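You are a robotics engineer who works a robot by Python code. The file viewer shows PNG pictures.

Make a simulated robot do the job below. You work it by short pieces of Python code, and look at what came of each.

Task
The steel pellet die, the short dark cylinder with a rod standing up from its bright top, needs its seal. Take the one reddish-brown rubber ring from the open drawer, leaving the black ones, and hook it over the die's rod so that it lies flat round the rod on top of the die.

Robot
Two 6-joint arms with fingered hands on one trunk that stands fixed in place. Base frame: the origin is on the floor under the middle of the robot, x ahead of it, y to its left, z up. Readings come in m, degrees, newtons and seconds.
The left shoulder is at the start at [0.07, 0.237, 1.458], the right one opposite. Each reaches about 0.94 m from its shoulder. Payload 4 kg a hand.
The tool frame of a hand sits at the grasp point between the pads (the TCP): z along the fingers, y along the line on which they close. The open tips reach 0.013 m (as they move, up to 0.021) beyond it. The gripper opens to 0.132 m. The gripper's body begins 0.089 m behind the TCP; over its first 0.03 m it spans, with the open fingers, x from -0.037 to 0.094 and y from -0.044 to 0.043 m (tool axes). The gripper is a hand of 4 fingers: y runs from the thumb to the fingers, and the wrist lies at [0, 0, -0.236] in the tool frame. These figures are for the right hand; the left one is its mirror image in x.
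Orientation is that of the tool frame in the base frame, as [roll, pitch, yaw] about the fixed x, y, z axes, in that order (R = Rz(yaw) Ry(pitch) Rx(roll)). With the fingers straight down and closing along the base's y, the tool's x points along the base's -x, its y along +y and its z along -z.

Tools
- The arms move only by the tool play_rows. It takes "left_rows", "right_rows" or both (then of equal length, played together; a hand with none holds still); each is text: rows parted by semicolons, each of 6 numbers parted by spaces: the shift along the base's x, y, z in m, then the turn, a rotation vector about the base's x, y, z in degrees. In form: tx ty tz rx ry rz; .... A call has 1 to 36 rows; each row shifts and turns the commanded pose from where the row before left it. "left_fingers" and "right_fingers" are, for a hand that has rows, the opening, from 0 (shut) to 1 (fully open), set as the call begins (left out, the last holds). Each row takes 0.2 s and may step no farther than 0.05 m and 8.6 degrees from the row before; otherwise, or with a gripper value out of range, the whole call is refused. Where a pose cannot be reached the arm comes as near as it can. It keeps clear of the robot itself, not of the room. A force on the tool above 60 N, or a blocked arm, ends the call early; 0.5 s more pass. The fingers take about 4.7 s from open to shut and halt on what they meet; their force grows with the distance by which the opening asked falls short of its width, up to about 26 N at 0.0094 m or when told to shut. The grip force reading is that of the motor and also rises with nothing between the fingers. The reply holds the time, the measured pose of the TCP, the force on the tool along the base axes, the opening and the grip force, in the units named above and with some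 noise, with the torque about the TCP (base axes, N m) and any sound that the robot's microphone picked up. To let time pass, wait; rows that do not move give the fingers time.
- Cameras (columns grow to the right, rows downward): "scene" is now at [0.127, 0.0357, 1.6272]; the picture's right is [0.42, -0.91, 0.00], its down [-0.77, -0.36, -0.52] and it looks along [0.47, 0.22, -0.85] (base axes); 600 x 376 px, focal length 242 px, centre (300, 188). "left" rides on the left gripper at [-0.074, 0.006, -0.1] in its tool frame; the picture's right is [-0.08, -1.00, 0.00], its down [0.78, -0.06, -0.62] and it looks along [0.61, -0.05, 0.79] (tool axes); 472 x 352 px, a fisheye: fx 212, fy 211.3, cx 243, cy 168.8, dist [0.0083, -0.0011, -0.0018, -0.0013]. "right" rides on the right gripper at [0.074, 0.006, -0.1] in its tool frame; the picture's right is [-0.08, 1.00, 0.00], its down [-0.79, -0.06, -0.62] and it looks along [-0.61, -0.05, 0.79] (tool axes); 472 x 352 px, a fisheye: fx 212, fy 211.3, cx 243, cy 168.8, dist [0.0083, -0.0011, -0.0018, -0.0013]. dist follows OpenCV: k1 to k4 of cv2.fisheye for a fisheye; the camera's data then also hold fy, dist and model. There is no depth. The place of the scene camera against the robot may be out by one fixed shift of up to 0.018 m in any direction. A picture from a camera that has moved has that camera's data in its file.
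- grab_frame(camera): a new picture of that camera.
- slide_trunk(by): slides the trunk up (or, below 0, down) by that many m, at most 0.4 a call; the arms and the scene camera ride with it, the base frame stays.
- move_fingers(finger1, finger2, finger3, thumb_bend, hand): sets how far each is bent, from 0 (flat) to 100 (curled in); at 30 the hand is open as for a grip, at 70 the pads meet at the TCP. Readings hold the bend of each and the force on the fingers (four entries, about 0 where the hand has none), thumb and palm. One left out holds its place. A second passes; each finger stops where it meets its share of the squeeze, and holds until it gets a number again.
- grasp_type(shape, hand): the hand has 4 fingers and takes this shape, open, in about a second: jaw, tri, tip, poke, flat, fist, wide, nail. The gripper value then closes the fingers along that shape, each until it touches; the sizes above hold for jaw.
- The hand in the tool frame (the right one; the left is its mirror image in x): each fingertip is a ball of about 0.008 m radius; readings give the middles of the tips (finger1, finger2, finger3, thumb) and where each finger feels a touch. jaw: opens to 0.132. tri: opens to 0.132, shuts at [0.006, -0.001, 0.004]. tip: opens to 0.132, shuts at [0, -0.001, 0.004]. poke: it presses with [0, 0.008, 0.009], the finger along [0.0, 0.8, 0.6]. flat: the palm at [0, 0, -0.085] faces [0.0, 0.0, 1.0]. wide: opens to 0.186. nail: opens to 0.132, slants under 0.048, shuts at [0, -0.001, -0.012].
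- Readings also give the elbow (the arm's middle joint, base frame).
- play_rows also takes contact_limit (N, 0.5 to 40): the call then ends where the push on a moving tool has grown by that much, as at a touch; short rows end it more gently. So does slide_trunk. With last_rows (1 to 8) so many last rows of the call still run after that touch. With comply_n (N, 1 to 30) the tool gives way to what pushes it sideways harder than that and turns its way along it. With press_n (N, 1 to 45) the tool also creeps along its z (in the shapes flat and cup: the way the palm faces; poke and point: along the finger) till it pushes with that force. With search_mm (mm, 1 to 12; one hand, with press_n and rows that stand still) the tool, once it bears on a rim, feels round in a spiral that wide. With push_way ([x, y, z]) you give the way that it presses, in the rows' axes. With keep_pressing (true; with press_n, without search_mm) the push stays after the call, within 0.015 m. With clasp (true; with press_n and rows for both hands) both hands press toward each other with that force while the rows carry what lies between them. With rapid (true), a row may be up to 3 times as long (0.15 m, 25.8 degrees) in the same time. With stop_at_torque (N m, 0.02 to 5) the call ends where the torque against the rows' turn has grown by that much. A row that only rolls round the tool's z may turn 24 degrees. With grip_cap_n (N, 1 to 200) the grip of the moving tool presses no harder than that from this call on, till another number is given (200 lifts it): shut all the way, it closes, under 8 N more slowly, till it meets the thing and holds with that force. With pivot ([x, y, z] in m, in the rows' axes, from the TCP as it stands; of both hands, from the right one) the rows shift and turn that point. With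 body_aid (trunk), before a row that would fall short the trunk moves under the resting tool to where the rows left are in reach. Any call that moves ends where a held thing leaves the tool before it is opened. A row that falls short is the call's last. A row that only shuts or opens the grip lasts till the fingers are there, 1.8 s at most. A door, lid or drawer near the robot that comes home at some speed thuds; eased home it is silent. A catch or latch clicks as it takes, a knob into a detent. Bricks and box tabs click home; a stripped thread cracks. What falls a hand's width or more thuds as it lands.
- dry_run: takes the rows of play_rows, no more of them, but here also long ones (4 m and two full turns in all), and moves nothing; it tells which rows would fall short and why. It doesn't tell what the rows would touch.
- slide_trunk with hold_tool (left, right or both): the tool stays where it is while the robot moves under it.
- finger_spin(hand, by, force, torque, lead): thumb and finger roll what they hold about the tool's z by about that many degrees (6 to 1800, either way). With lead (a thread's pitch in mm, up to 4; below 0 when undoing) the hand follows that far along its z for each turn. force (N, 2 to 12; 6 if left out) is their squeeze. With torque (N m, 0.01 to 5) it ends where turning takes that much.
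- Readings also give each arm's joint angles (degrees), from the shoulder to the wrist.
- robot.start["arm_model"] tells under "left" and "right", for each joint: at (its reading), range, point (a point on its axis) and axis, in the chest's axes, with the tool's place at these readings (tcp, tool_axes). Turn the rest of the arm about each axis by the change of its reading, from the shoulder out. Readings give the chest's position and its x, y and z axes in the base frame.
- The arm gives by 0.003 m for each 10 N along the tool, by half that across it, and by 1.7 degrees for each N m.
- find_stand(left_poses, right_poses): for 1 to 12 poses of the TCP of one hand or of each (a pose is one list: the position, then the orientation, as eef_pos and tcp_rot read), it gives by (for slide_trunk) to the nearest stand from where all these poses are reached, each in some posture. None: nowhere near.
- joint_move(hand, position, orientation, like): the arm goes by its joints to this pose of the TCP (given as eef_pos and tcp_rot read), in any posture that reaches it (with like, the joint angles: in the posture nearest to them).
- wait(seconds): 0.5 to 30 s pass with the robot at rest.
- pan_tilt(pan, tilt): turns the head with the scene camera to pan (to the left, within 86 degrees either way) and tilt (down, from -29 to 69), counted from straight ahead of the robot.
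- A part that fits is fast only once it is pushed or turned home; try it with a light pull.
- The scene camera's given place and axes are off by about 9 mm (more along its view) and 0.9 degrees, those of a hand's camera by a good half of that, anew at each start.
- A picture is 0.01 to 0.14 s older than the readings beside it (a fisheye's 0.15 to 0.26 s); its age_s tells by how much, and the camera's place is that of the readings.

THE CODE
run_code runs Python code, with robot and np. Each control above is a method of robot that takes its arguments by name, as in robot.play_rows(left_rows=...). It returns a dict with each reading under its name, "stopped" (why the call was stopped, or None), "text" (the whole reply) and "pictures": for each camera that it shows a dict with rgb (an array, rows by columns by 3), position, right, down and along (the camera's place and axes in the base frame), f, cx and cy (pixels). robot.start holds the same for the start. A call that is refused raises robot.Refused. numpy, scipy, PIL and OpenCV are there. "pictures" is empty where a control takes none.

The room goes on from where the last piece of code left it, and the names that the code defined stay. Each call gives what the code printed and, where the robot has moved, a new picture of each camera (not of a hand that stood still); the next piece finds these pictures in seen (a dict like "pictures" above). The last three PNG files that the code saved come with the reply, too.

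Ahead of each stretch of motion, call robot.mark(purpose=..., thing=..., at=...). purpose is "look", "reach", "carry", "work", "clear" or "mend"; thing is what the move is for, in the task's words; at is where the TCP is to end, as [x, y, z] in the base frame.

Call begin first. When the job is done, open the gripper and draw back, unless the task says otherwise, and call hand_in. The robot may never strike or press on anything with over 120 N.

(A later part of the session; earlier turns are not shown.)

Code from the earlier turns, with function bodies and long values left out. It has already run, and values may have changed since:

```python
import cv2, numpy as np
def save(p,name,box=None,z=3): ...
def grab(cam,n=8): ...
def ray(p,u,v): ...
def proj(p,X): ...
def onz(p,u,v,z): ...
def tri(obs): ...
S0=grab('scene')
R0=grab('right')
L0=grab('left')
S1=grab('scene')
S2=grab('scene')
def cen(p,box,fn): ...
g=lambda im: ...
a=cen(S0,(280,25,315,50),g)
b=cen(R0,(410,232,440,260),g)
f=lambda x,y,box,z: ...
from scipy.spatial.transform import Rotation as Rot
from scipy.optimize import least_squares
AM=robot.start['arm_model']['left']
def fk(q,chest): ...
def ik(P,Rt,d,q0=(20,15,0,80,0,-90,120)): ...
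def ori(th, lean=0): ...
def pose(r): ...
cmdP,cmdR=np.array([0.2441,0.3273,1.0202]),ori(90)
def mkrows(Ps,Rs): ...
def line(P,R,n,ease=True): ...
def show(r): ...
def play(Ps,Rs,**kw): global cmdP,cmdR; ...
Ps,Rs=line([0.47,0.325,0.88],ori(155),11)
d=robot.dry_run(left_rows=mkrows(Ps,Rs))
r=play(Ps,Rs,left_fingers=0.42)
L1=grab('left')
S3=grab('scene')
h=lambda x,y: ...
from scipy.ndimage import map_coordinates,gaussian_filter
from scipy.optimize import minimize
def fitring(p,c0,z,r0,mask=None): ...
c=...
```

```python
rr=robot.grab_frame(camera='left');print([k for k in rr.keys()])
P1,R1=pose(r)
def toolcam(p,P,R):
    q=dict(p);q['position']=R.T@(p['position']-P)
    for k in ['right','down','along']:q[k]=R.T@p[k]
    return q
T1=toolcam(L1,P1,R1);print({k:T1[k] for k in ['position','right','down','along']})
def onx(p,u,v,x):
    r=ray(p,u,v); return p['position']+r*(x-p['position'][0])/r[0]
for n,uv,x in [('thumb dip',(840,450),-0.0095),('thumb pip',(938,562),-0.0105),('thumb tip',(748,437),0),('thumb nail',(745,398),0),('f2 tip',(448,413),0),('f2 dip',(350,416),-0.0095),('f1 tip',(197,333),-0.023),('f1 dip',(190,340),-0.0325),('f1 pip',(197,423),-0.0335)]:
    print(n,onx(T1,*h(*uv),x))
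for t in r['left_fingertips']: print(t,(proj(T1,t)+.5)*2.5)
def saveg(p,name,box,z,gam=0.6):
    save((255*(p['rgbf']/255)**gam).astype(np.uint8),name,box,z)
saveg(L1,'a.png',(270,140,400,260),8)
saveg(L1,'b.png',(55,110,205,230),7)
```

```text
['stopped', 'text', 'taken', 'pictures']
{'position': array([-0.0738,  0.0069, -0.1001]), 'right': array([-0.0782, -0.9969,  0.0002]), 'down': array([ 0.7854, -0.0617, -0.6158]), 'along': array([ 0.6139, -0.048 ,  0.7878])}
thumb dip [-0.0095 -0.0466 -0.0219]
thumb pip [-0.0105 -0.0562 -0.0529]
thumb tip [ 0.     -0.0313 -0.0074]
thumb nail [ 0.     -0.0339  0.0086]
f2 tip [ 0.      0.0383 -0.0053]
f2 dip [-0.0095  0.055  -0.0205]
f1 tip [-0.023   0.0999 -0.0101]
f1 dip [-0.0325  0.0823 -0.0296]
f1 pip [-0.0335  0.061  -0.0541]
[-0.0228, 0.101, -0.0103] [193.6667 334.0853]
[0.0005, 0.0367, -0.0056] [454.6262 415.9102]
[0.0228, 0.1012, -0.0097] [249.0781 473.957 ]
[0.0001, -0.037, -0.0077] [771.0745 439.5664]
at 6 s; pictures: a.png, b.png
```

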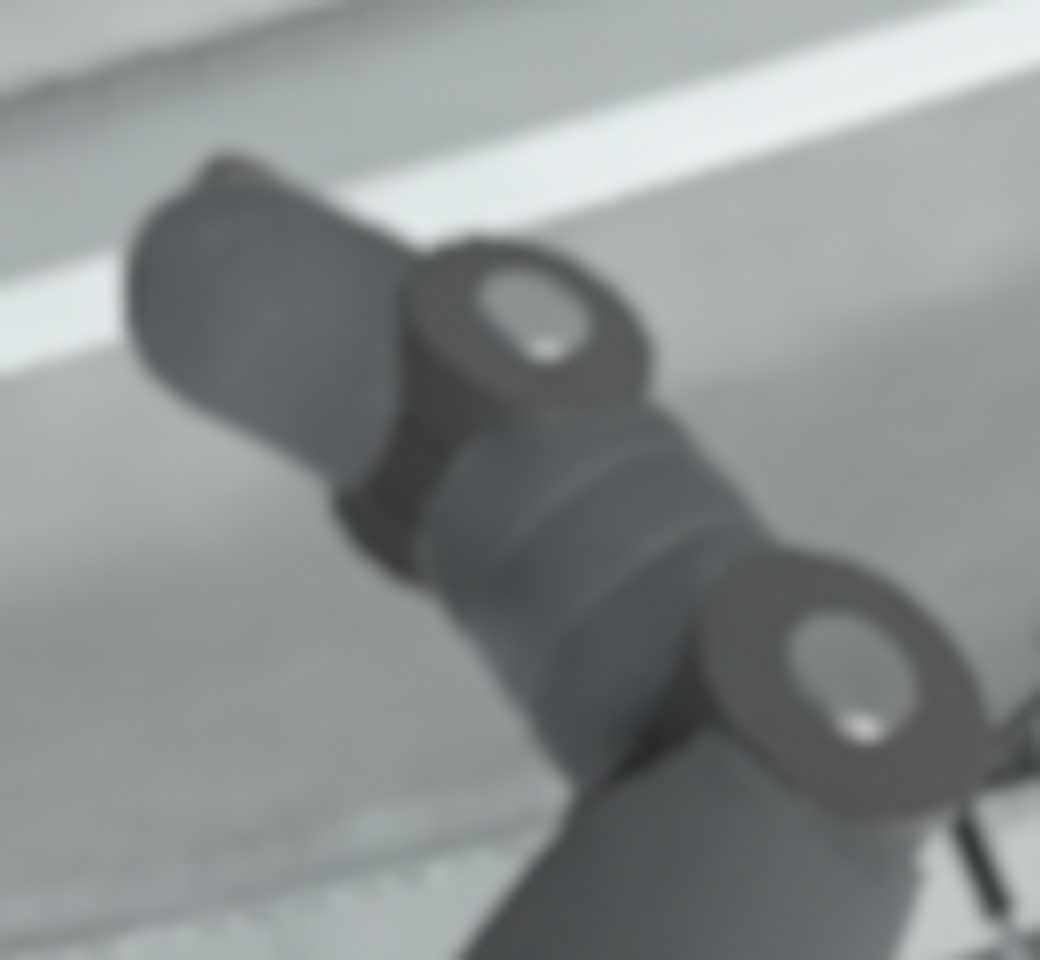

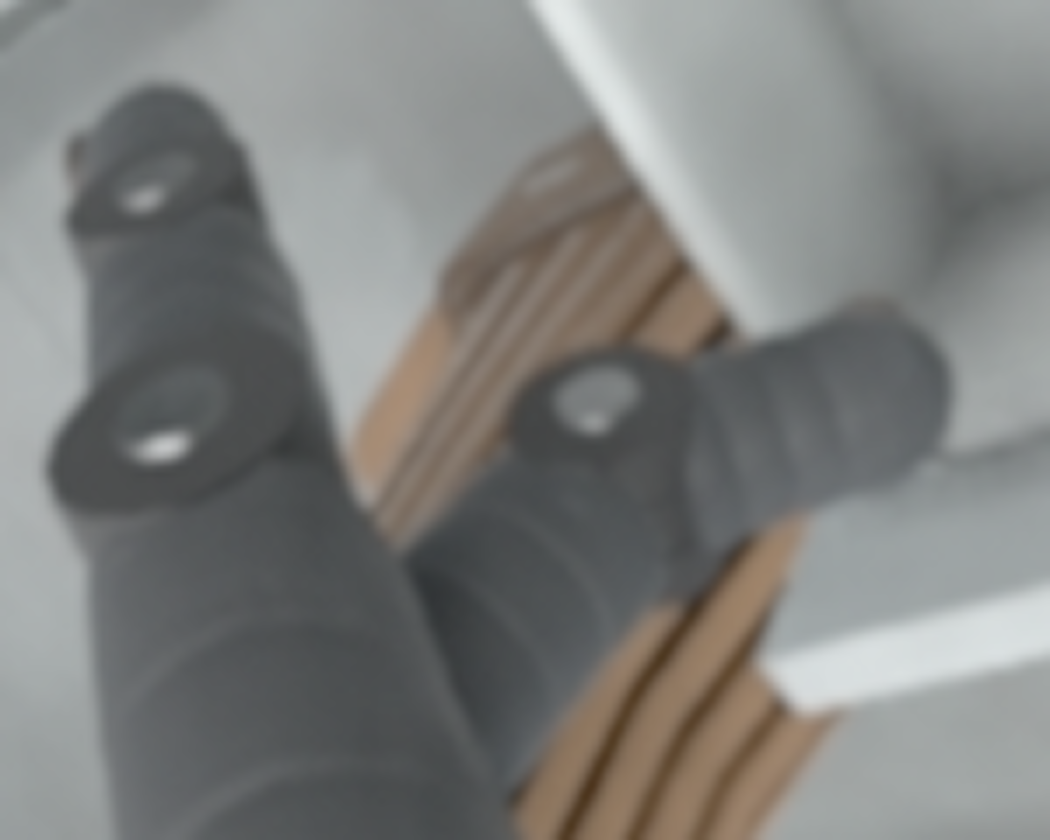

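```python
robot.mark(purpose="reach",thing="reddish-brown rubber ring",at=[0.47,0.323,0.795])
r=robot.slide_trunk(by=-0.085);show(r)
P2,R2=pose(r);cmdP=cmdP+[0,0,-0.085]
L2=grab('left');save(L2,'a.png',None,2.5)
```

```text
clock: 7.6
left_eef_pos: [0.4691, 0.3241, 0.7938]
left_tcp_rot: [179.9, -0.1, -115.2]
left_ft_force: [-0.5, -0.3, 0.7]
left_wrist_torque: [-0.01, 0.03, -0.04]
left_opening: 0.0554
left_grip_force: 0.0
left_shape: nail
left_bend: [2.0, 55.0, 2.0, 42.0]
left_finger forces: [0.0, 0.0, 0.1, 0.1, 0.0, 0.1]
left_fingertips: [[-0.023, 0.0996, -0.0108], [0.0005, 0.0367, -0.0056], [0.0229, 0.1008, -0.0107], [0.0001, -0.037, -0.0077]]
left_joint angles: [4.2, 13.2, 0.0, 91.7, 13.3, -95.9, 155.2]
left_elbow: [0.1283, 0.3198, 1.0268]
trunk travel left (down, up): [-0.855, 0.085]
chest position: [-0.0004, -0.0006, 1.3724]
head pan, tilt: [29.9, 45.1]
at 8 s; pictures: scene, right, left, a.png
```

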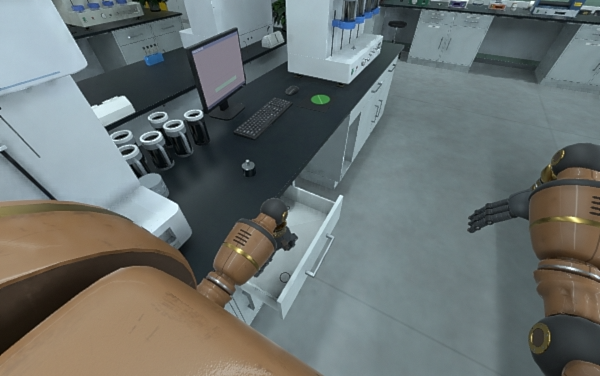

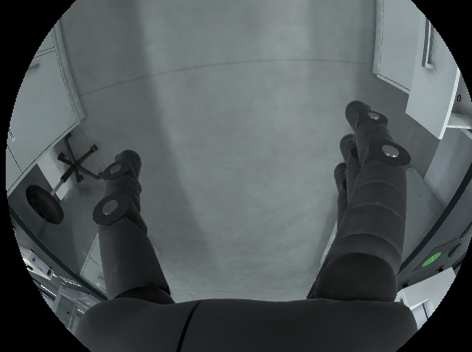

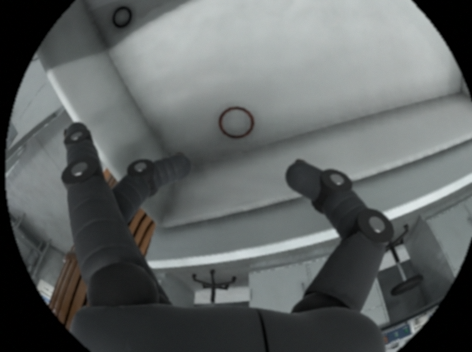

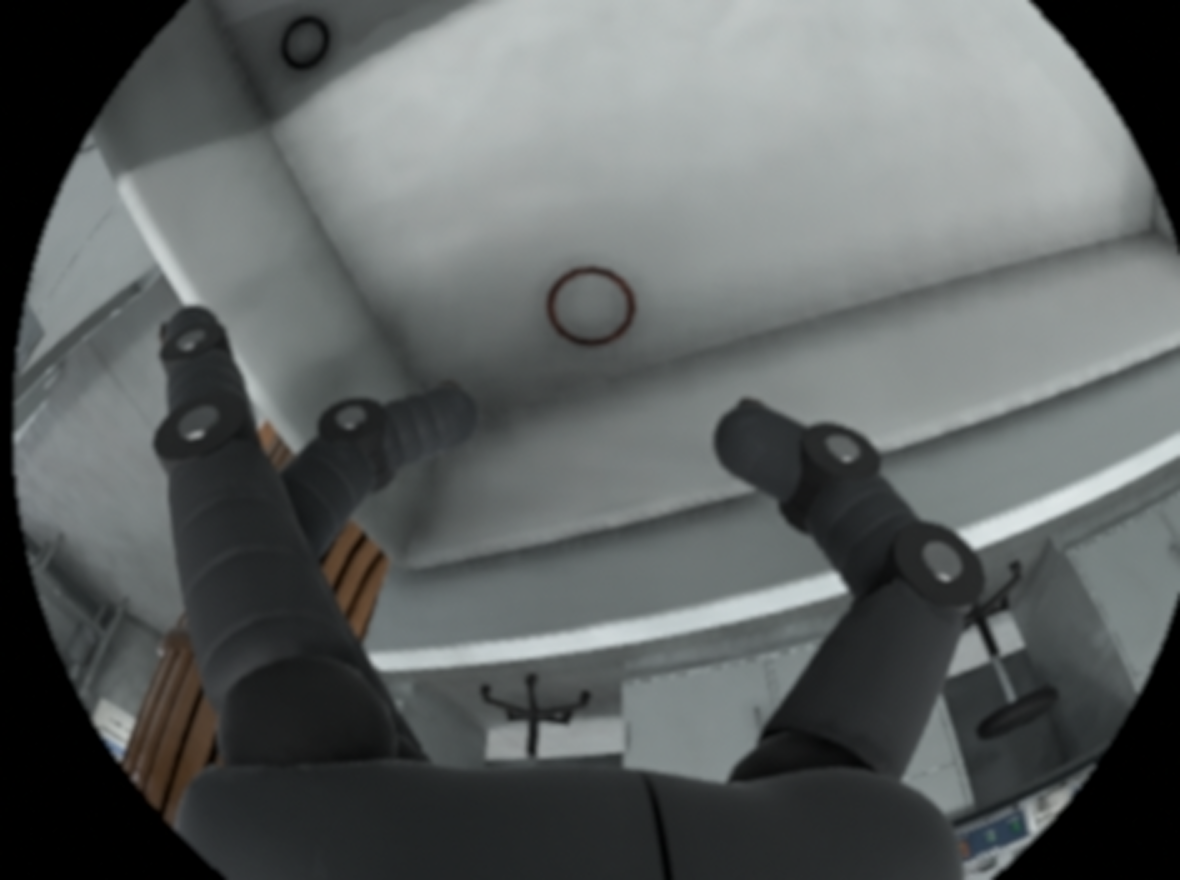

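```python
S4=grab('scene')
print(L1['position'],L2['position'],L1['along'],L2['along'])
print('ring',tri([(L1,*h(597,246)),(L2,*h(591,306))]))
print('black',tri([(L1,*h(381,41)),(L2,*h(305.5,42.5))]))
for z in (0.66,0.67,0.68,0.69):
    c=onz(L1,*h(597,246),z);a=fitring(L1,c,z,0.0182-(z-.68)*.06)[0]
    c=onz(L2,*h(591,306),z);b=fitring(L2,c,z,0.018-(z-.68)*.08)[0]
    print(z,a,b)
def plane_lines(name,A,B,zs):
    for z in zs: print(name,z,[onz(L1,*h(*a),z)[:2] for a in A],[onz(L2,*h(*b),z)[:2] for b in B])
plane_lines('side top inner',[(258,128),(405,385)],[(130,175),(200,303)],(0.75,0.76,0.77))
plane_lines('side foot',[(350,105),(430,265)],[(270,120),(365,295)],(0.66,0.67,0.68))
plane_lines('front foot',[(620,305),(900,222)],[(700,356),(950,278)],(0.66,0.67,0.68))
plane_lines('inner top back',[(650,390),(900,315)],[(600,527),(950,430)],(0.75,0.76,0.77))
plane_lines('panel top inner',[(600,460),(950,355)],[(600,632),(1050,493)],(0.79,0.8,0.81))
save(S4,'a.png',(225,145,275,190),16)
save(S3,'b.png',(225,160,275,205),16)
```

```text
[0.4954 0.3924 0.9791] [0.4945 0.3926 0.8947] [-0.2198 -0.5766 -0.7868] [-0.2192 -0.5776 -0.7864]
ring (array([0.4515, 0.2996, 0.68  ]), [array([-0.5, -0. ]), array([0.7, 0. ])])
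black (array([0.3882, 0.4639, 0.6766]), [array([-0.1,  0.4]), array([ 0.1, -0.5])])
0.66 [0.4486 0.2921 0.0194] [0.4463 0.2904 0.0197]
0.67 [0.45   0.2952 0.0188] [0.4484 0.2947 0.0189]
0.68 [0.4515 0.2983 0.0182] [0.4504 0.2991 0.018 ]
0.69 [0.453  0.3015 0.0176] [0.4525 0.3035 0.0172]
side top inner 0.75 [array([0.3405, 0.4462]), array([0.3366, 0.2886])] [array([0.338 , 0.4476]), array([0.3354, 0.3908])]
side top inner 0.76 [array([0.3472, 0.4438]), array([0.3436, 0.2932])] [array([0.3488, 0.4438]), array([0.3464, 0.3909])]
side top inner 0.77 [array([0.354 , 0.4415]), array([0.3505, 0.2977])] [array([0.3596, 0.44  ]), array([0.3574, 0.391 ])]
side foot 0.66 [array([0.3467, 0.4428]), array([0.3434, 0.3236])] [array([0.3446, 0.4468]), array([0.3422, 0.3426])]
side foot 0.67 [array([0.3514, 0.4412]), array([0.3481, 0.3257])] [array([0.351 , 0.4445]), array([0.3487, 0.3448])]
side foot 0.68 [array([0.356 , 0.4396]), array([0.3529, 0.3279])] [array([0.3574, 0.4422]), array([0.3551, 0.3469])]
front foot 0.66 [array([0.4484, 0.249 ]), array([0.6479, 0.25  ])] [array([0.4891, 0.2451]), array([0.6352, 0.2483])]
front foot 0.67 [array([0.4499, 0.2535]), array([0.6432, 0.2544])] [array([0.4894, 0.2514]), array([0.6292, 0.2544])]
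front foot 0.68 [array([0.4514, 0.258 ]), array([0.6384, 0.2589])] [array([0.4896, 0.2576]), array([0.6232, 0.2606])]
inner top back 0.75 [array([0.4595, 0.2377]), array([0.5999, 0.2384])] [array([0.4312, 0.236 ]), array([0.583 , 0.2337])]
inner top back 0.76 [array([0.4611, 0.2445]), array([0.5954, 0.2451])] [array([0.4356, 0.2468]), array([0.5769, 0.2447])]
inner top back 0.77 [array([0.4627, 0.2512]), array([0.5908, 0.2519])] [array([0.4399, 0.2577]), array([0.5708, 0.2557])]
panel top inner 0.79 [array([0.4307, 0.2342]), array([0.6082, 0.2355])] [array([0.4249, 0.2189]), array([0.6119, 0.2236])]
panel top inner 0.8 [array([0.4341, 0.2426]), array([0.6022, 0.2438])] [array([0.4316, 0.2355]), array([0.6007, 0.2397])]
panel top inner 0.81 [array([0.4375, 0.251 ]), array([0.5963, 0.2521])] [array([0.4382, 0.2521]), array([0.5895, 0.2559])]
at 8 s; pictures: a.png, b.png
```

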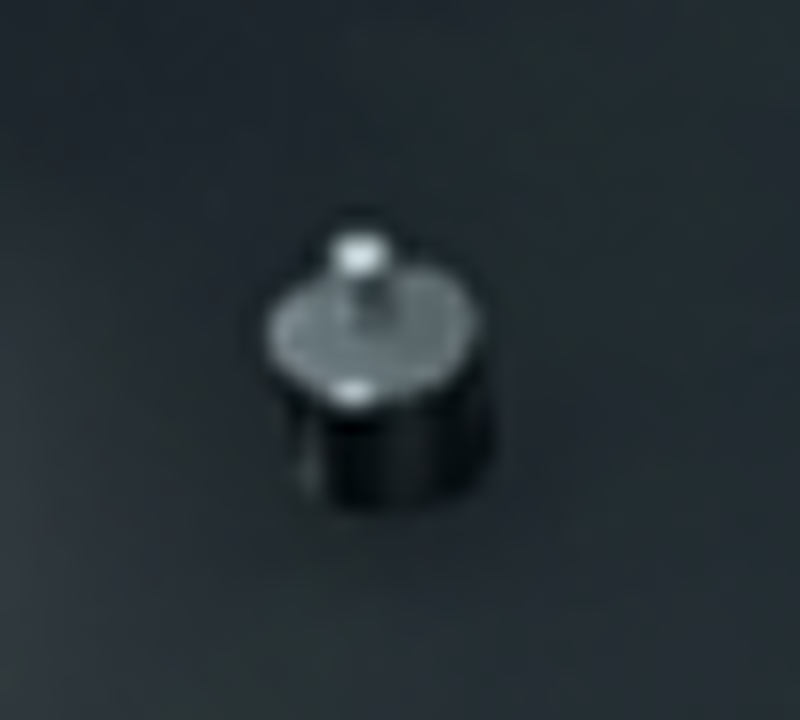

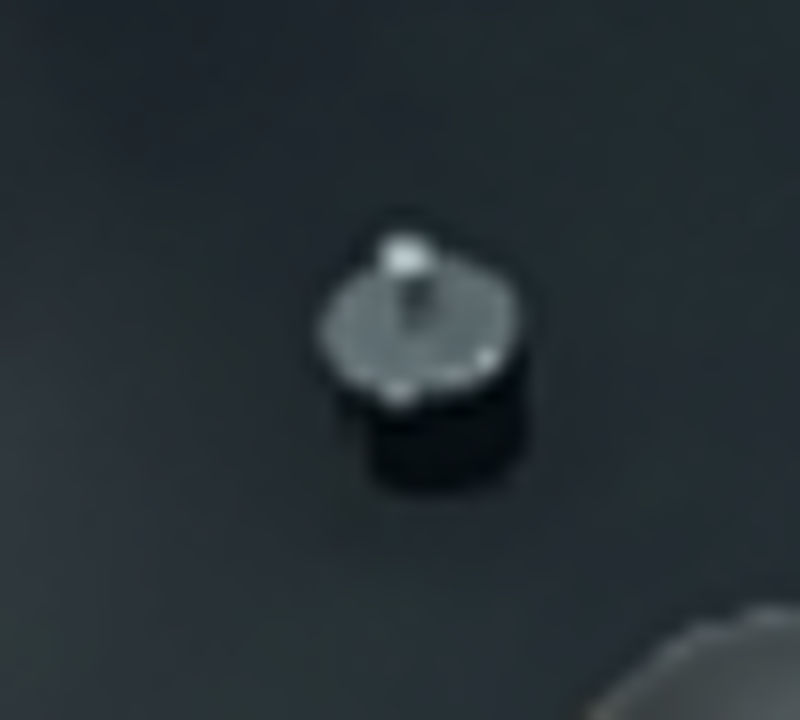

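```python
# nominal camera in tool frame
T=dict(T1);T['position']=np.array([-0.074,0.006,-0.1]);T['rgbf']=L2['rgbf']
def ballfit(p,c,r0,a0,a1):
    G=gaussian_filter(p['rgbf'].mean(2),0.5);pts=[]
    for a in np.radians(np.linspace(a0,a1,25)):
        t=np.linspace(r0-5,r0+5,101);u=c[0]+t*np.cos(a);v=c[1]+t*np.sin(a)
        g=np.gradient(map_coordinates(G,[v,u],order=3));i=np.argmax(g);pts.append((u[i],v[i]))
    D=np.array([ray(p,*q) for q in pts]);n=np.linalg.lstsq(D,np.ones(len(D)),rcond=None)[0]
    al=np.arccos(1/np.linalg.norm(n));n/=np.linalg.norm(n)
    return proj(p,p['position']+n),al,np.std(np.arccos(D@n))*212
obs=[]
for n,c,r0,a0,a1,t in [('thumb',(300.1,176.6),14,110,235,[0,-0.037,-0.0077]),('f2',(179,165.2),11,-50,90,[0,0.0367,-0.0056]),('f1',(77.4,131),9,-140,-10,[-0.023,0.1008,-0.0106])]:
    uv,al,sd=ballfit(T,c,r0,a0,a1);print(n,uv,proj(T,t),np.sin(al)*np.linalg.norm(t-T['position']),sd);obs.append((np.array(t),uv))
def adj(T,x):
    q=dict(T);q['position']=T['position']+x[:3];Rr=Rot.from_rotvec(x[3:]).as_matrix()
    for k in ['right','down','along']:q[k]=Rr@T[k]
    return q
def calib(obs):
    e=lambda x:np.r_[np.concatenate([(proj(adj(T,x),t)-uv)/1.0 for t,uv in obs]),x[:3]/0.0035,x[3:]/np.radians(0.35)]
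    s=least_squares(e,np.zeros(6),x_scale=0.003);print(s.x[:3],np.degrees(s.x[3:]),s.fun[:-6]);return s.x
XC=calib(obs)
print([toolcam(L,P,R)['position'] for L,P,R in [(L1,P1,R1),(L2,P2,R2),(L0,*pose(robot.start))]])
```

```text
thumb [300.4538 176.1861] [306.4898 175.5043] 0.009043743082878607 0.0946223675459959
f2 [178.0992 166.1745] [179.7391 165.4836] 0.007167610346707726 0.12364515409293379
f1 [ 76.7829 134.3206] [ 75.7762 133.5015] 0.007364997636247635 0.09822026518176814
[-0.0025 -0.002  -0.0026] [-0.0163 -0.0234 -0.1511] [ 0.5241 -0.1689 -0.4423 -0.1874  0.0834  0.3628]
[array([-0.0738,  0.0069, -0.1001]), array([-0.0726,  0.0064, -0.101 ]), array([-0.072 ,  0.0068, -0.0981])]
at 8 s; pictures: none, as the robot has not moved
```

```python
TC=adj(T,XC)
def calcam(p):
    # apply the mount correction to a picture's given camera data
    Rc=np.c_[p['right'],p['down'],p['along']]@np.linalg.inv(np.c_[T['right'],T['down'],T['along']])
    P=p['position']-Rc@T['position'];q=dict(p);q['position']=P+Rc@TC['position']
    for k in ['right','down','along']:q[k]=Rc@TC[k]
    q['P']=P;q['R']=Rc;return q
ring=np.array([0.4532,0.299,0.679])
Rg=ori(170,-5);Pg=ring-0.017*Rg[:,1]
print(Pg,ik(Pg,Rg,0.085))
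Ps,Rs=[],[]
n=10;rv=Rot.from_matrix(Rg@cmdR.T).as_rotvec()
for i in range(1,n+1):
    k=min(1,i/6);k=3*k*k-2*k**3
    Ps.append(np.r_[cmdP[:2]+(Pg[:2]-cmdP[:2])*k,cmdP[2]+(0.703-cmdP[2])*i/n]);Rs.append(Rot.from_rotvec(rv*k).as_matrix()@cmdR)
d=robot.dry_run(left_rows=mkrows(Ps+[Pg],Rs+[Rg]));print(d['text'])
if d['text'].startswith('every row'):
    robot.mark(purpose="reach",thing="reddish-brown rubber ring",at=[float(v) for v in Pg])
    r=play(Ps,Rs,left_fingers=0.545,contact_limit=3);show(r)
    L3=calcam(grab('left'));save(L3,'a.png',None,2.5)
```

```text
[0.4699 0.296  0.679 ] (array([  8. ,   8.8,   0. ,  67.8,  14. , -77.3, 165.4]), np.float64(0.0), array([0.1502, 0.2922, 1.0266]))
every row is in reach
left fingertips at the last pose, as now bent (base frame): [[0.375, 0.335, 0.686], [0.434, 0.301, 0.684], [0.367, 0.29, 0.69], [0.506, 0.289, 0.686]]
clock: 12.0
left_eef_pos: [0.47, 0.2949, 0.7008]
left_tcp_rot: [180.0, -4.9, -100.2]
left_ft_force: [-0.2, -0.4, 0.1]
left_wrist_torque: [0.0, 0.01, -0.01]
left_opening: 0.0727
left_grip_force: 0.0
left_shape: nail
left_bend: [2.0, 48.0, 2.0, 48.0]
left_finger forces: [0.0, 0.0, 0.0, 0.0, 0.0, 0.1]
left_fingertips: [[-0.023, 0.0996, -0.0108], [-0.0002, 0.0433, 0.0048], [0.0229, 0.1008, -0.0107], [-0.0005, -0.0468, 0.0027]]
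left_joint angles: [6.5, 9.2, 0.0, 73.8, 13.9, -81.6, 166.6]
left_elbow: [0.1425, 0.2951, 1.0253]
left joints allow a turn about the tool's z of: [330.0, 0.0]
trunk travel left (down, up): [-0.855, 0.085]
chest position: [0.0001, -0.0006, 1.3723]
head pan, tilt: [29.9, 45.1]
at 12 s; pictures: scene, left, a.png
```

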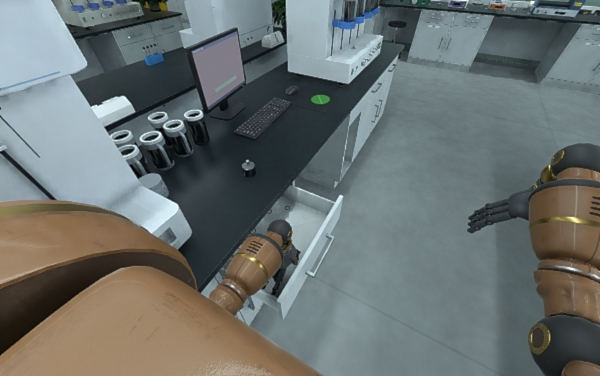

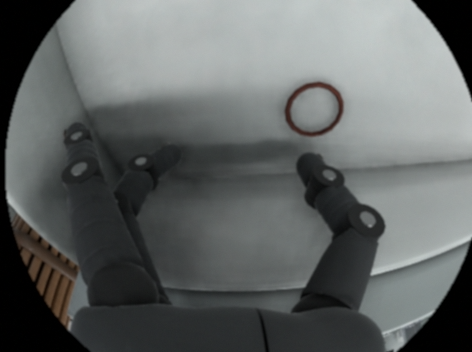

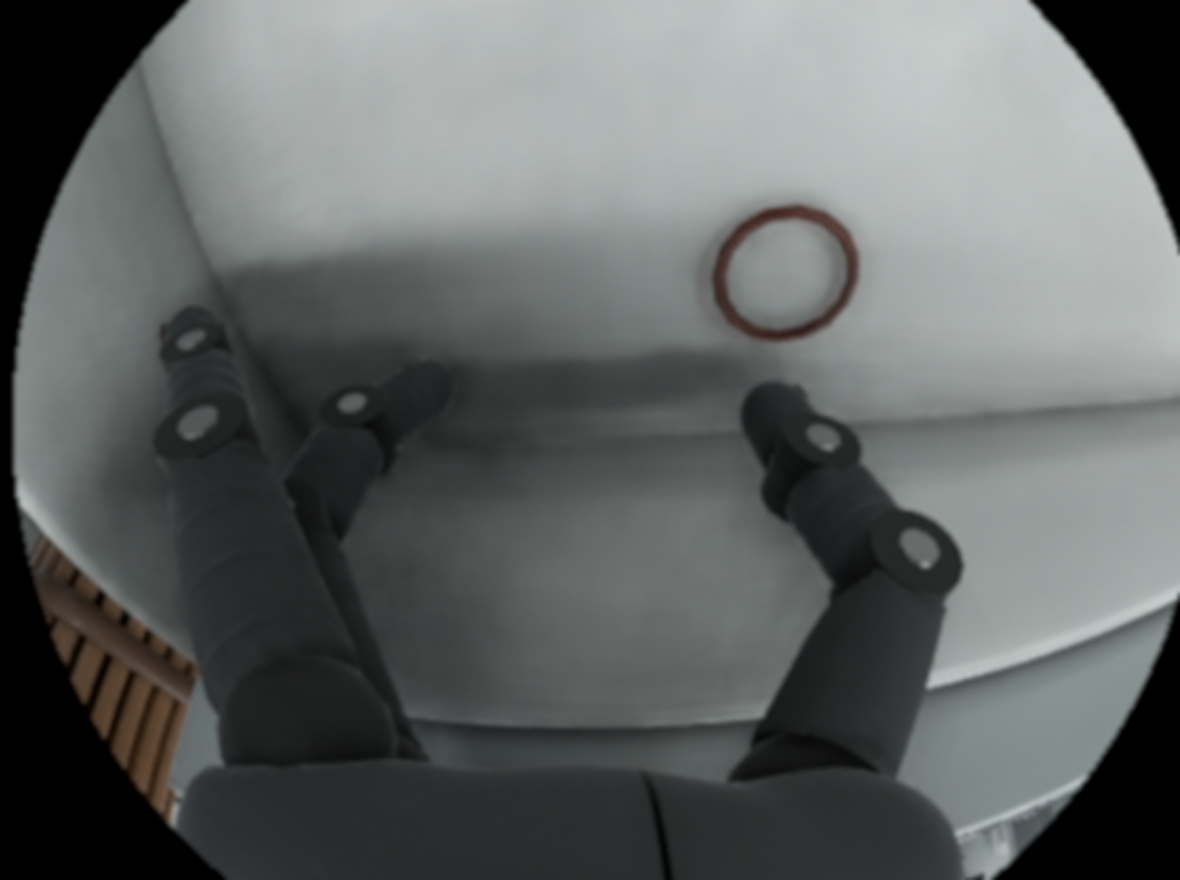

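```python
print(L3['P'],L3['position'],proj(L3,ring)*2.5)
for z in (0.67,0.675,0.68,0.685,0.69):
    c=onz(L3,*h(786,272),z);print(z,fitring(L3,c,z,0.0185-(z-.68)*.14))
Ps_=[robot.grab_frame(camera='left') for i in range(2)]
print(Ps_[0]['text'])
L3b=calcam(grab('left'));print(fitring(L3b,onz(L3,*h(786,272),.68),.68,0.0185))
S5=grab('scene')
a=np.hstack([S4['rgb'][180:330,220:350],S5['rgb'][180:330,220:350]]);save(a,'a.png',None,5)
save(L3b,'b.png',(270,65,360,150),10)
for z in (0.67,0.68):print(z,'side foot',onz(L3,*h(170,170),z),onz(L3,*h(225,290),z),'front foot',onz(L3,*h(950,415),z),onz(L3,*h(650,438),z))
```

```text
[0.4693 0.2935 0.7024] [0.4803 0.3779 0.7982] [539.3063 342.9734]
0.67 (array([0.5221, 0.31  , 0.0195]), np.float64(47.959368027752774))
0.675 (array([0.5205, 0.3127, 0.0187]), np.float64(47.95927720363161))
0.68 (array([0.5188, 0.3153, 0.0179]), np.float64(47.95927323456179))
0.685 (array([0.5172, 0.318 , 0.0172]), np.float64(47.95937289014225))
0.69 (array([0.5156, 0.3206, 0.0164]), np.float64(47.95928064228306))
taken
(array([0.519 , 0.3154, 0.018 ]), np.float64(37.938441253044985))
0.67 side foot [0.3491 0.3732 0.67  ] [0.3512 0.3291 0.67  ] front foot [0.5956 0.2522 0.67  ] [0.4813 0.2516 0.67  ]
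0.68 side foot [0.3593 0.3735 0.68  ] [0.3613 0.3329 0.68  ] front foot [0.5866 0.262  0.68  ] [0.4812 0.2615 0.68  ]
at 12 s; pictures: a.png, b.png
```

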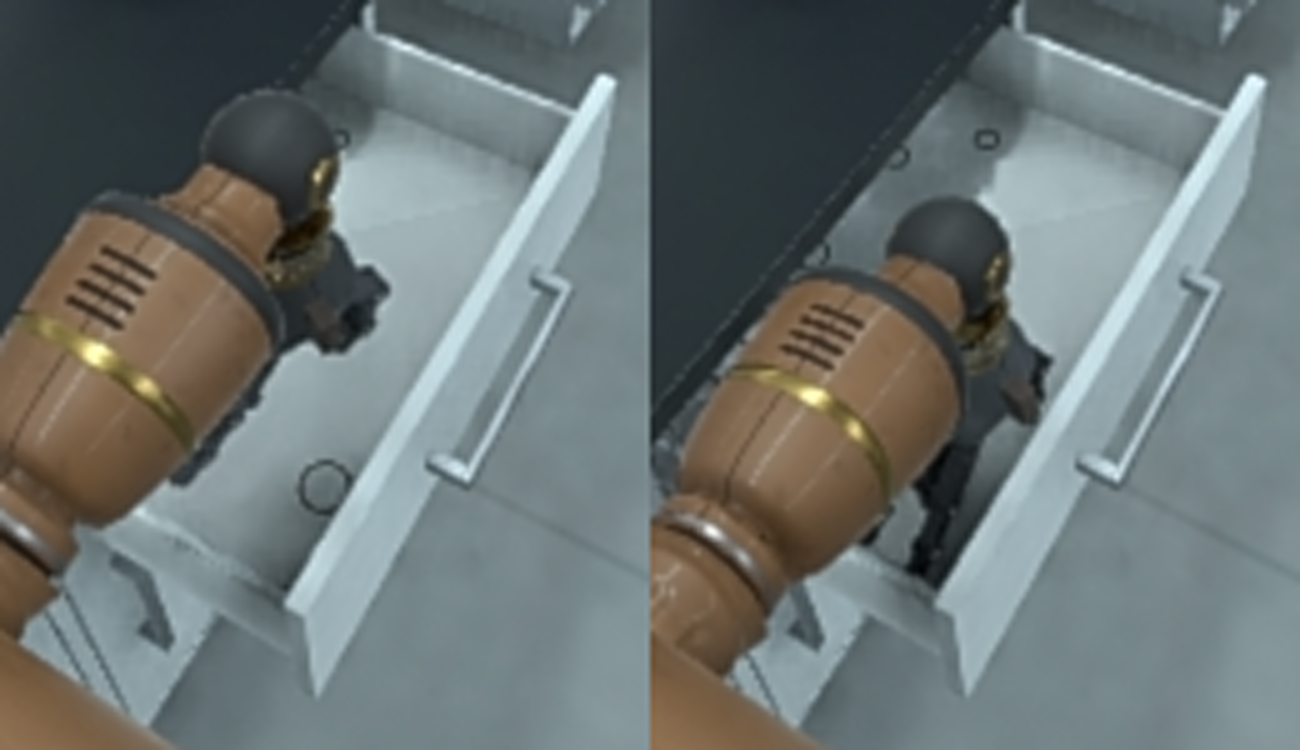

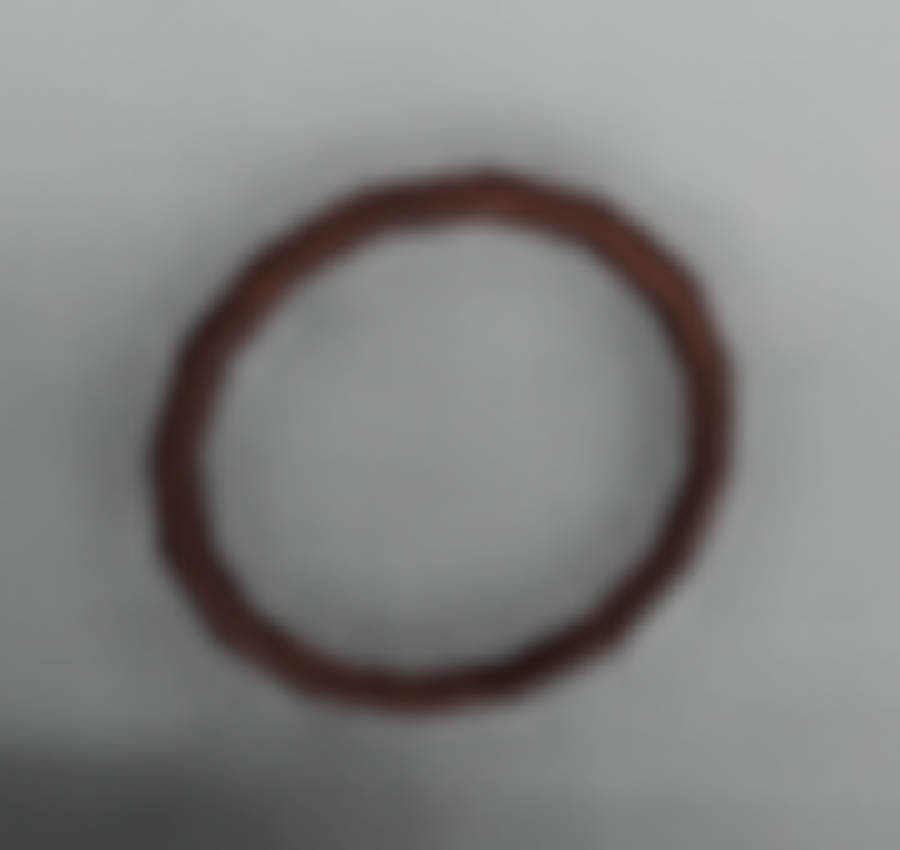

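```python
ring=np.array([0.520,0.3135,0.6763])
Pg=cmdP+(ring-L3['P']);Pg[2]=0.695
Rg=ori(165,0)
robot.mark(purpose="reach",thing="reddish-brown rubber ring",at=[float(v) for v in Pg])
Ps,Rs=line(Pg,Rg,6)
for i,P in enumerate(Ps): P[2]=cmdP[2]+(Pg[2]-cmdP[2])*((i+1)/6)**2
r=play(Ps,Rs,left_fingers=0.345);show(r)
L4=calcam(grab('left'));save(L4,'a.png',None,2.5)
print(cmdP,L4['P'])
for z in (0.672,0.676,0.68): print(z,fitring(L4,onz(L4,*proj(L4,ring),z),z,0.0185))
```

```text
clock: 13.7
left_eef_pos: [0.52, 0.3136, 0.6925]
left_tcp_rot: [179.9, -0.1, -105.2]
left_ft_force: [0.4, 0.3, 0.4]
left_wrist_torque: [0.02, -0.01, -0.02]
left_opening: 0.0433
left_grip_force: 0.1
left_shape: nail
left_bend: [2.0, 60.0, 2.0, 42.0]
left_finger forces: [0.0, 0.0, 0.0, 0.0, 0.1, 0.0]
left_fingertips: [[-0.023, 0.0996, -0.0108], [-0.0004, 0.0311, -0.0106], [0.0229, 0.1008, -0.0107], [-0.0001, -0.0333, -0.0133]]
left_joint angles: [15.7, 8.0, 0.0, 60.5, 8.0, -76.6, 160.8]
left_elbow: [0.1947, 0.2908, 1.0376]
left joints allow a turn about the tool's z of: [330.0, -10.0]
trunk travel left (down, up): [-0.855, 0.085]
chest position: [0.0008, -0.0006, 1.3726]
head pan, tilt: [29.9, 45.1]
[0.5206 0.316  0.695 ] [0.5207 0.3133 0.6916]
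0.672 (array([0.5474, 0.2993, 0.    ]), np.float64(9.501980809747092))
0.676 (array([ 0.5397,  0.3029, -0.    ]), np.float64(7.600863773704905))
0.68 (array([ 0.5396,  0.3058, -0.    ]), np.float64(7.600870193589208))
at 14 s; pictures: scene, left, a.png
```

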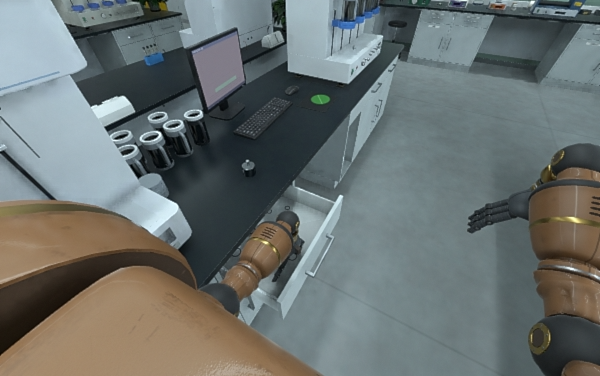

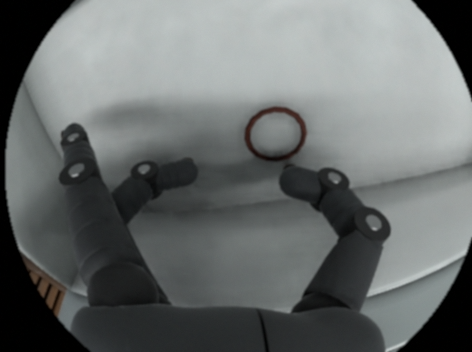

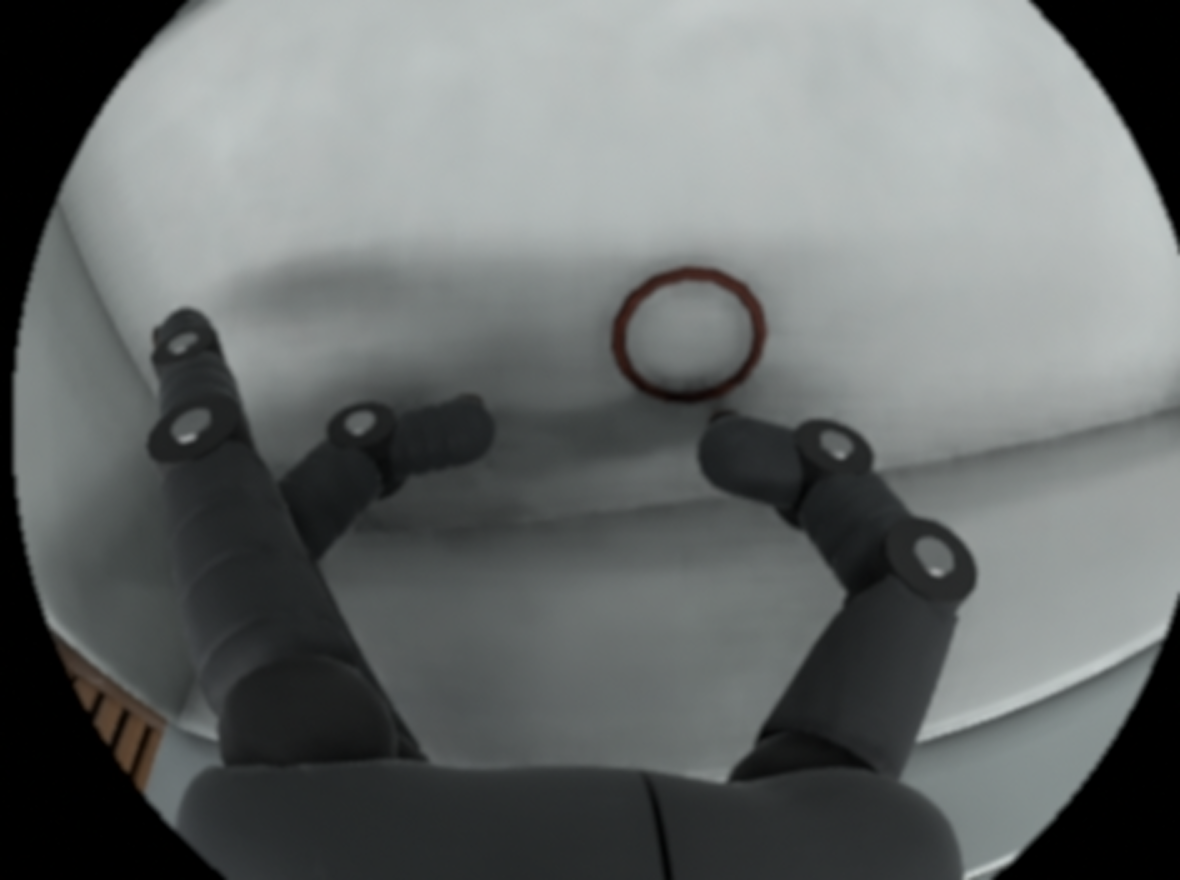

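```python
def fitring(p,c0,z,r0,mask=None):
    im=p['rgbf'];G=-gaussian_filter((im[...,0]-0.5*(im[...,1]+im[...,2]))/(im.mean(2)+30),0.7); a=np.linspace(0,2*np.pi,72,endpoint=False)
    if mask is not None: a=a[mask(a)]
    def e(x):
        uv=np.array([proj(p,[x[0]+x[2]*np.cos(t),x[1]+x[2]*np.sin(t),z]) for t in a])
        return map_coordinates(G,[uv[:,1],uv[:,0]],order=1).mean()
    x0=np.r_[c0[:2],r0]
    s=minimize(e,x0,method='Nelder-Mead',options=dict(initial_simplex=np.vstack([x0,x0+np.eye(3)*0.0007]),xatol=1e-5,fatol=1e-5));return s.x,s.fun
for z in (0.672,0.676,0.68): print(z,fitring(L4,onz(L4,*h(689,335),z),z,0.0185))
for z in (0.67,0.68):print(z,'side foot',onz(L4,*h(85,275),z),onz(L4,*h(135,375),z),'front foot',onz(L4,*h(1000,447),z),onz(L4,*h(620,512),z))
import time
for i in range(3):
    time.sleep(0.5)
    q=calcam(grab('left',2));print(q['P'],q['age_s'],fitring(q,onz(L4,*h(689,335),.676),.676,0.0185))
save(q,'a.png',None,2.5)
```

```text
0.672 (array([0.5456, 0.318 , 0.0189]), np.float64(-0.2954628152792972))
0.676 (array([0.5453, 0.3203, 0.0183]), np.float64(-0.29546029238517757))
0.68 (array([0.545 , 0.3226, 0.0177]), np.float64(-0.29546278324544484))
0.67 side foot [0.3496 0.3918 0.67  ] [0.3479 0.3479 0.67  ] front foot [0.6634 0.2544 0.67  ] [0.5157 0.2535 0.67  ]
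0.68 side foot [0.3647 0.3915 0.68  ] [0.3632 0.3511 0.68  ] front foot [0.6532 0.2652 0.68  ] [0.5174 0.2644 0.68  ]
[0.5207 0.3133 0.6916] 0.187 (array([0.5453, 0.3203, 0.0183]), np.float64(-0.2991980709614701))
[0.5207 0.3133 0.6916] 0.187 (array([0.5453, 0.3203, 0.0183]), np.float64(-0.2978541277796716))
[0.5207 0.3133 0.6916] 0.187 (array([0.5453, 0.3203, 0.0183]), np.float64(-0.29395060629739517))
at 14 s; pictures: a.png
```

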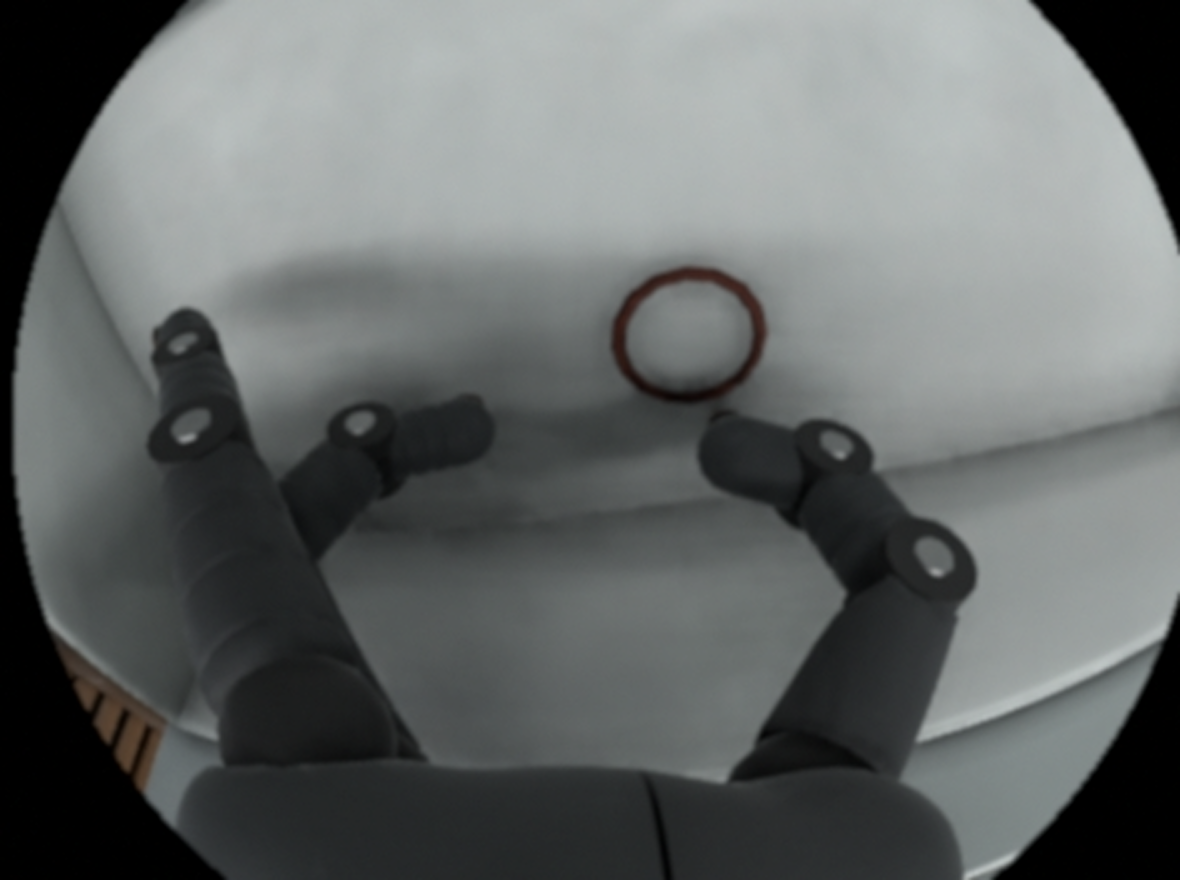

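```python
r=robot.wait(seconds=1.0);show(r)
L5=calcam(grab('left'));save(L5,'a.png',None,2.5)
print(L5['P'],fitring(L5,onz(L4,*h(689,335),.675),.675,0.0185))
```

```text
clock: 14.7
left_eef_pos: [0.5197, 0.3134, 0.6927]
left_tcp_rot: [179.9, -0.1, -105.1]
left_ft_force: [-0.1, 1.2, -1.3]
left_mean force: [-0.12, 0.29, 0.17]
left_wrist_torque: [-0.02, -0.01, -0.01]
left_opening: 0.0432
left_grip_force: 0.1
left_shape: nail
left_bend: [1.0, 60.0, 1.0, 42.0]
left_finger forces: [0.1, 0.0, 0.0, 0.1, 0.0, 0.0]
left_fingertips: [[-0.0226, 0.1008, -0.011], [-0.0004, 0.0311, -0.0106], [0.0233, 0.1012, -0.0109], [-0.0001, -0.0333, -0.0133]]
left_joint angles: [15.7, 8.0, 0.0, 60.6, 8.0, -76.6, 160.8]
left_elbow: [0.1947, 0.2908, 1.0376]
trunk travel left (down, up): [-0.855, 0.085]
chest position: [0.0004, -0.0006, 1.3726]
head pan, tilt: [29.9, 45.1]
[0.5203 0.3132 0.6918] (array([0.5443, 0.3193, 0.0185]), np.float64(-0.3092503518082323))
at 15 s; pictures: scene, a.png
```

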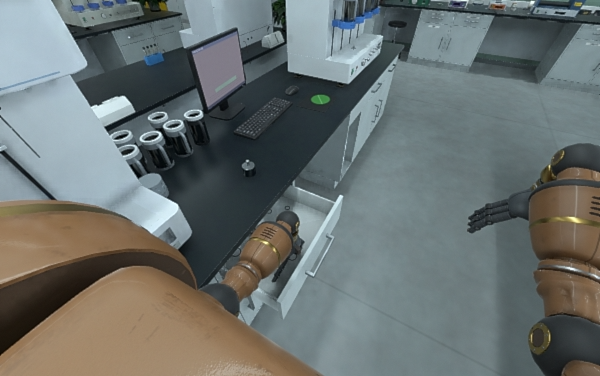

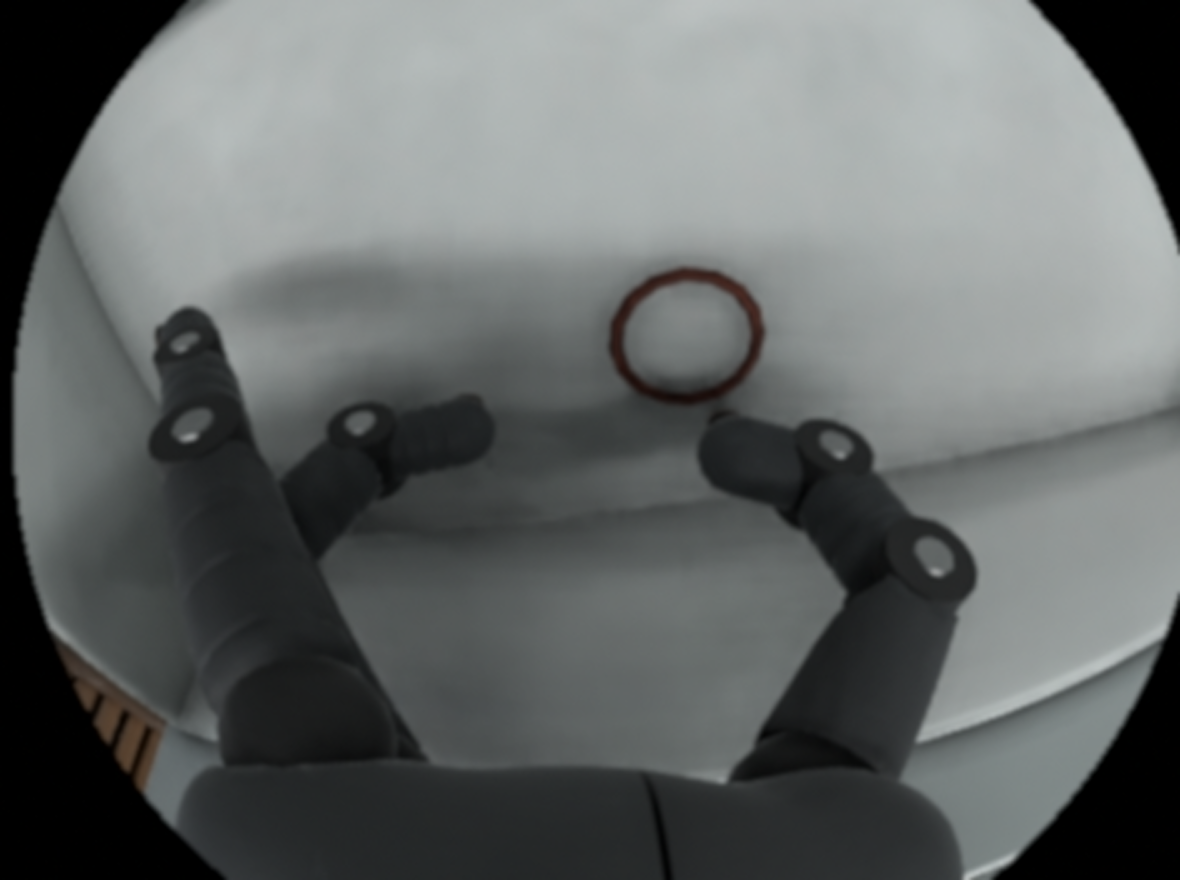

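```python
ring=np.array([0.5443,0.3193,0.675])
Pg=cmdP+(ring+[0,0,0.008]+0.001*Rg[:,1]-L5['P'])
robot.mark(purpose="reach",thing="reddish-brown rubber ring",at=[0.5435,0.3195,0.677])
Ps,Rs=line(Pg,Rg,5)
for i,P in enumerate(Ps): P[2]=cmdP[2]+(Pg[2]-cmdP[2])*((i+1)/5)**2
r=play(Ps,Rs);show(r)
L6=calcam(grab('left'));save(L6,'a.png',(150,90,340,220),6)
print(cmdP,L6['P'])
for z in (0.672,0.675,0.678):
    x,fv=fitring(L6,onz(L6,*proj(L6,ring),z),z,0.0185);print(z,x,fv,L6['R'].T@(np.r_[x[:2],z]-L6['P']))
```

```text
clock: 16.2
left_eef_pos: [0.5434, 0.3199, 0.6862]
left_tcp_rot: [179.9, -0.1, -105.1]
left_ft_force: [-0.6, 0.0, 0.1]
left_wrist_torque: [0.01, -0.03, -0.02]
left_opening: 0.0432
left_grip_force: 0.1
left_shape: nail
left_bend: [1.0, 60.0, 1.0, 42.0]
left_finger forces: [0.0, 0.1, 0.0, 0.0, 0.0, 0.0]
left_fingertips: [[-0.0226, 0.1008, -0.011], [-0.0004, 0.0311, -0.0106], [0.0233, 0.1012, -0.0109], [-0.0001, -0.0333, -0.0133]]
left_joint angles: [21.4, 8.1, 0.0, 50.9, 7.9, -72.7, 159.5]
left_elbow: [0.2276, 0.2853, 1.0545]
left joints allow a turn about the tool's z of: [330.0, -10.0]
trunk travel left (down, up): [-0.855, 0.085]
chest position: [0.0004, -0.0005, 1.3726]
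head pan, tilt: [29.9, 45.1]
[0.5437 0.3224 0.6862] [0.5435 0.3206 0.686 ]
0.672 [0.5439 0.316  0.0193] -0.29561465515613916 [ 0.0042 -0.0017  0.014 ]
0.675 [0.5443 0.3181 0.0188] -0.29560827974023884 [ 0.0021 -0.0015  0.011 ]
0.678 [0.5448 0.3201 0.0183] -0.2956213882409146 [ 0.0001 -0.0014  0.008 ]
at 16 s; pictures: scene, left, a.png
```

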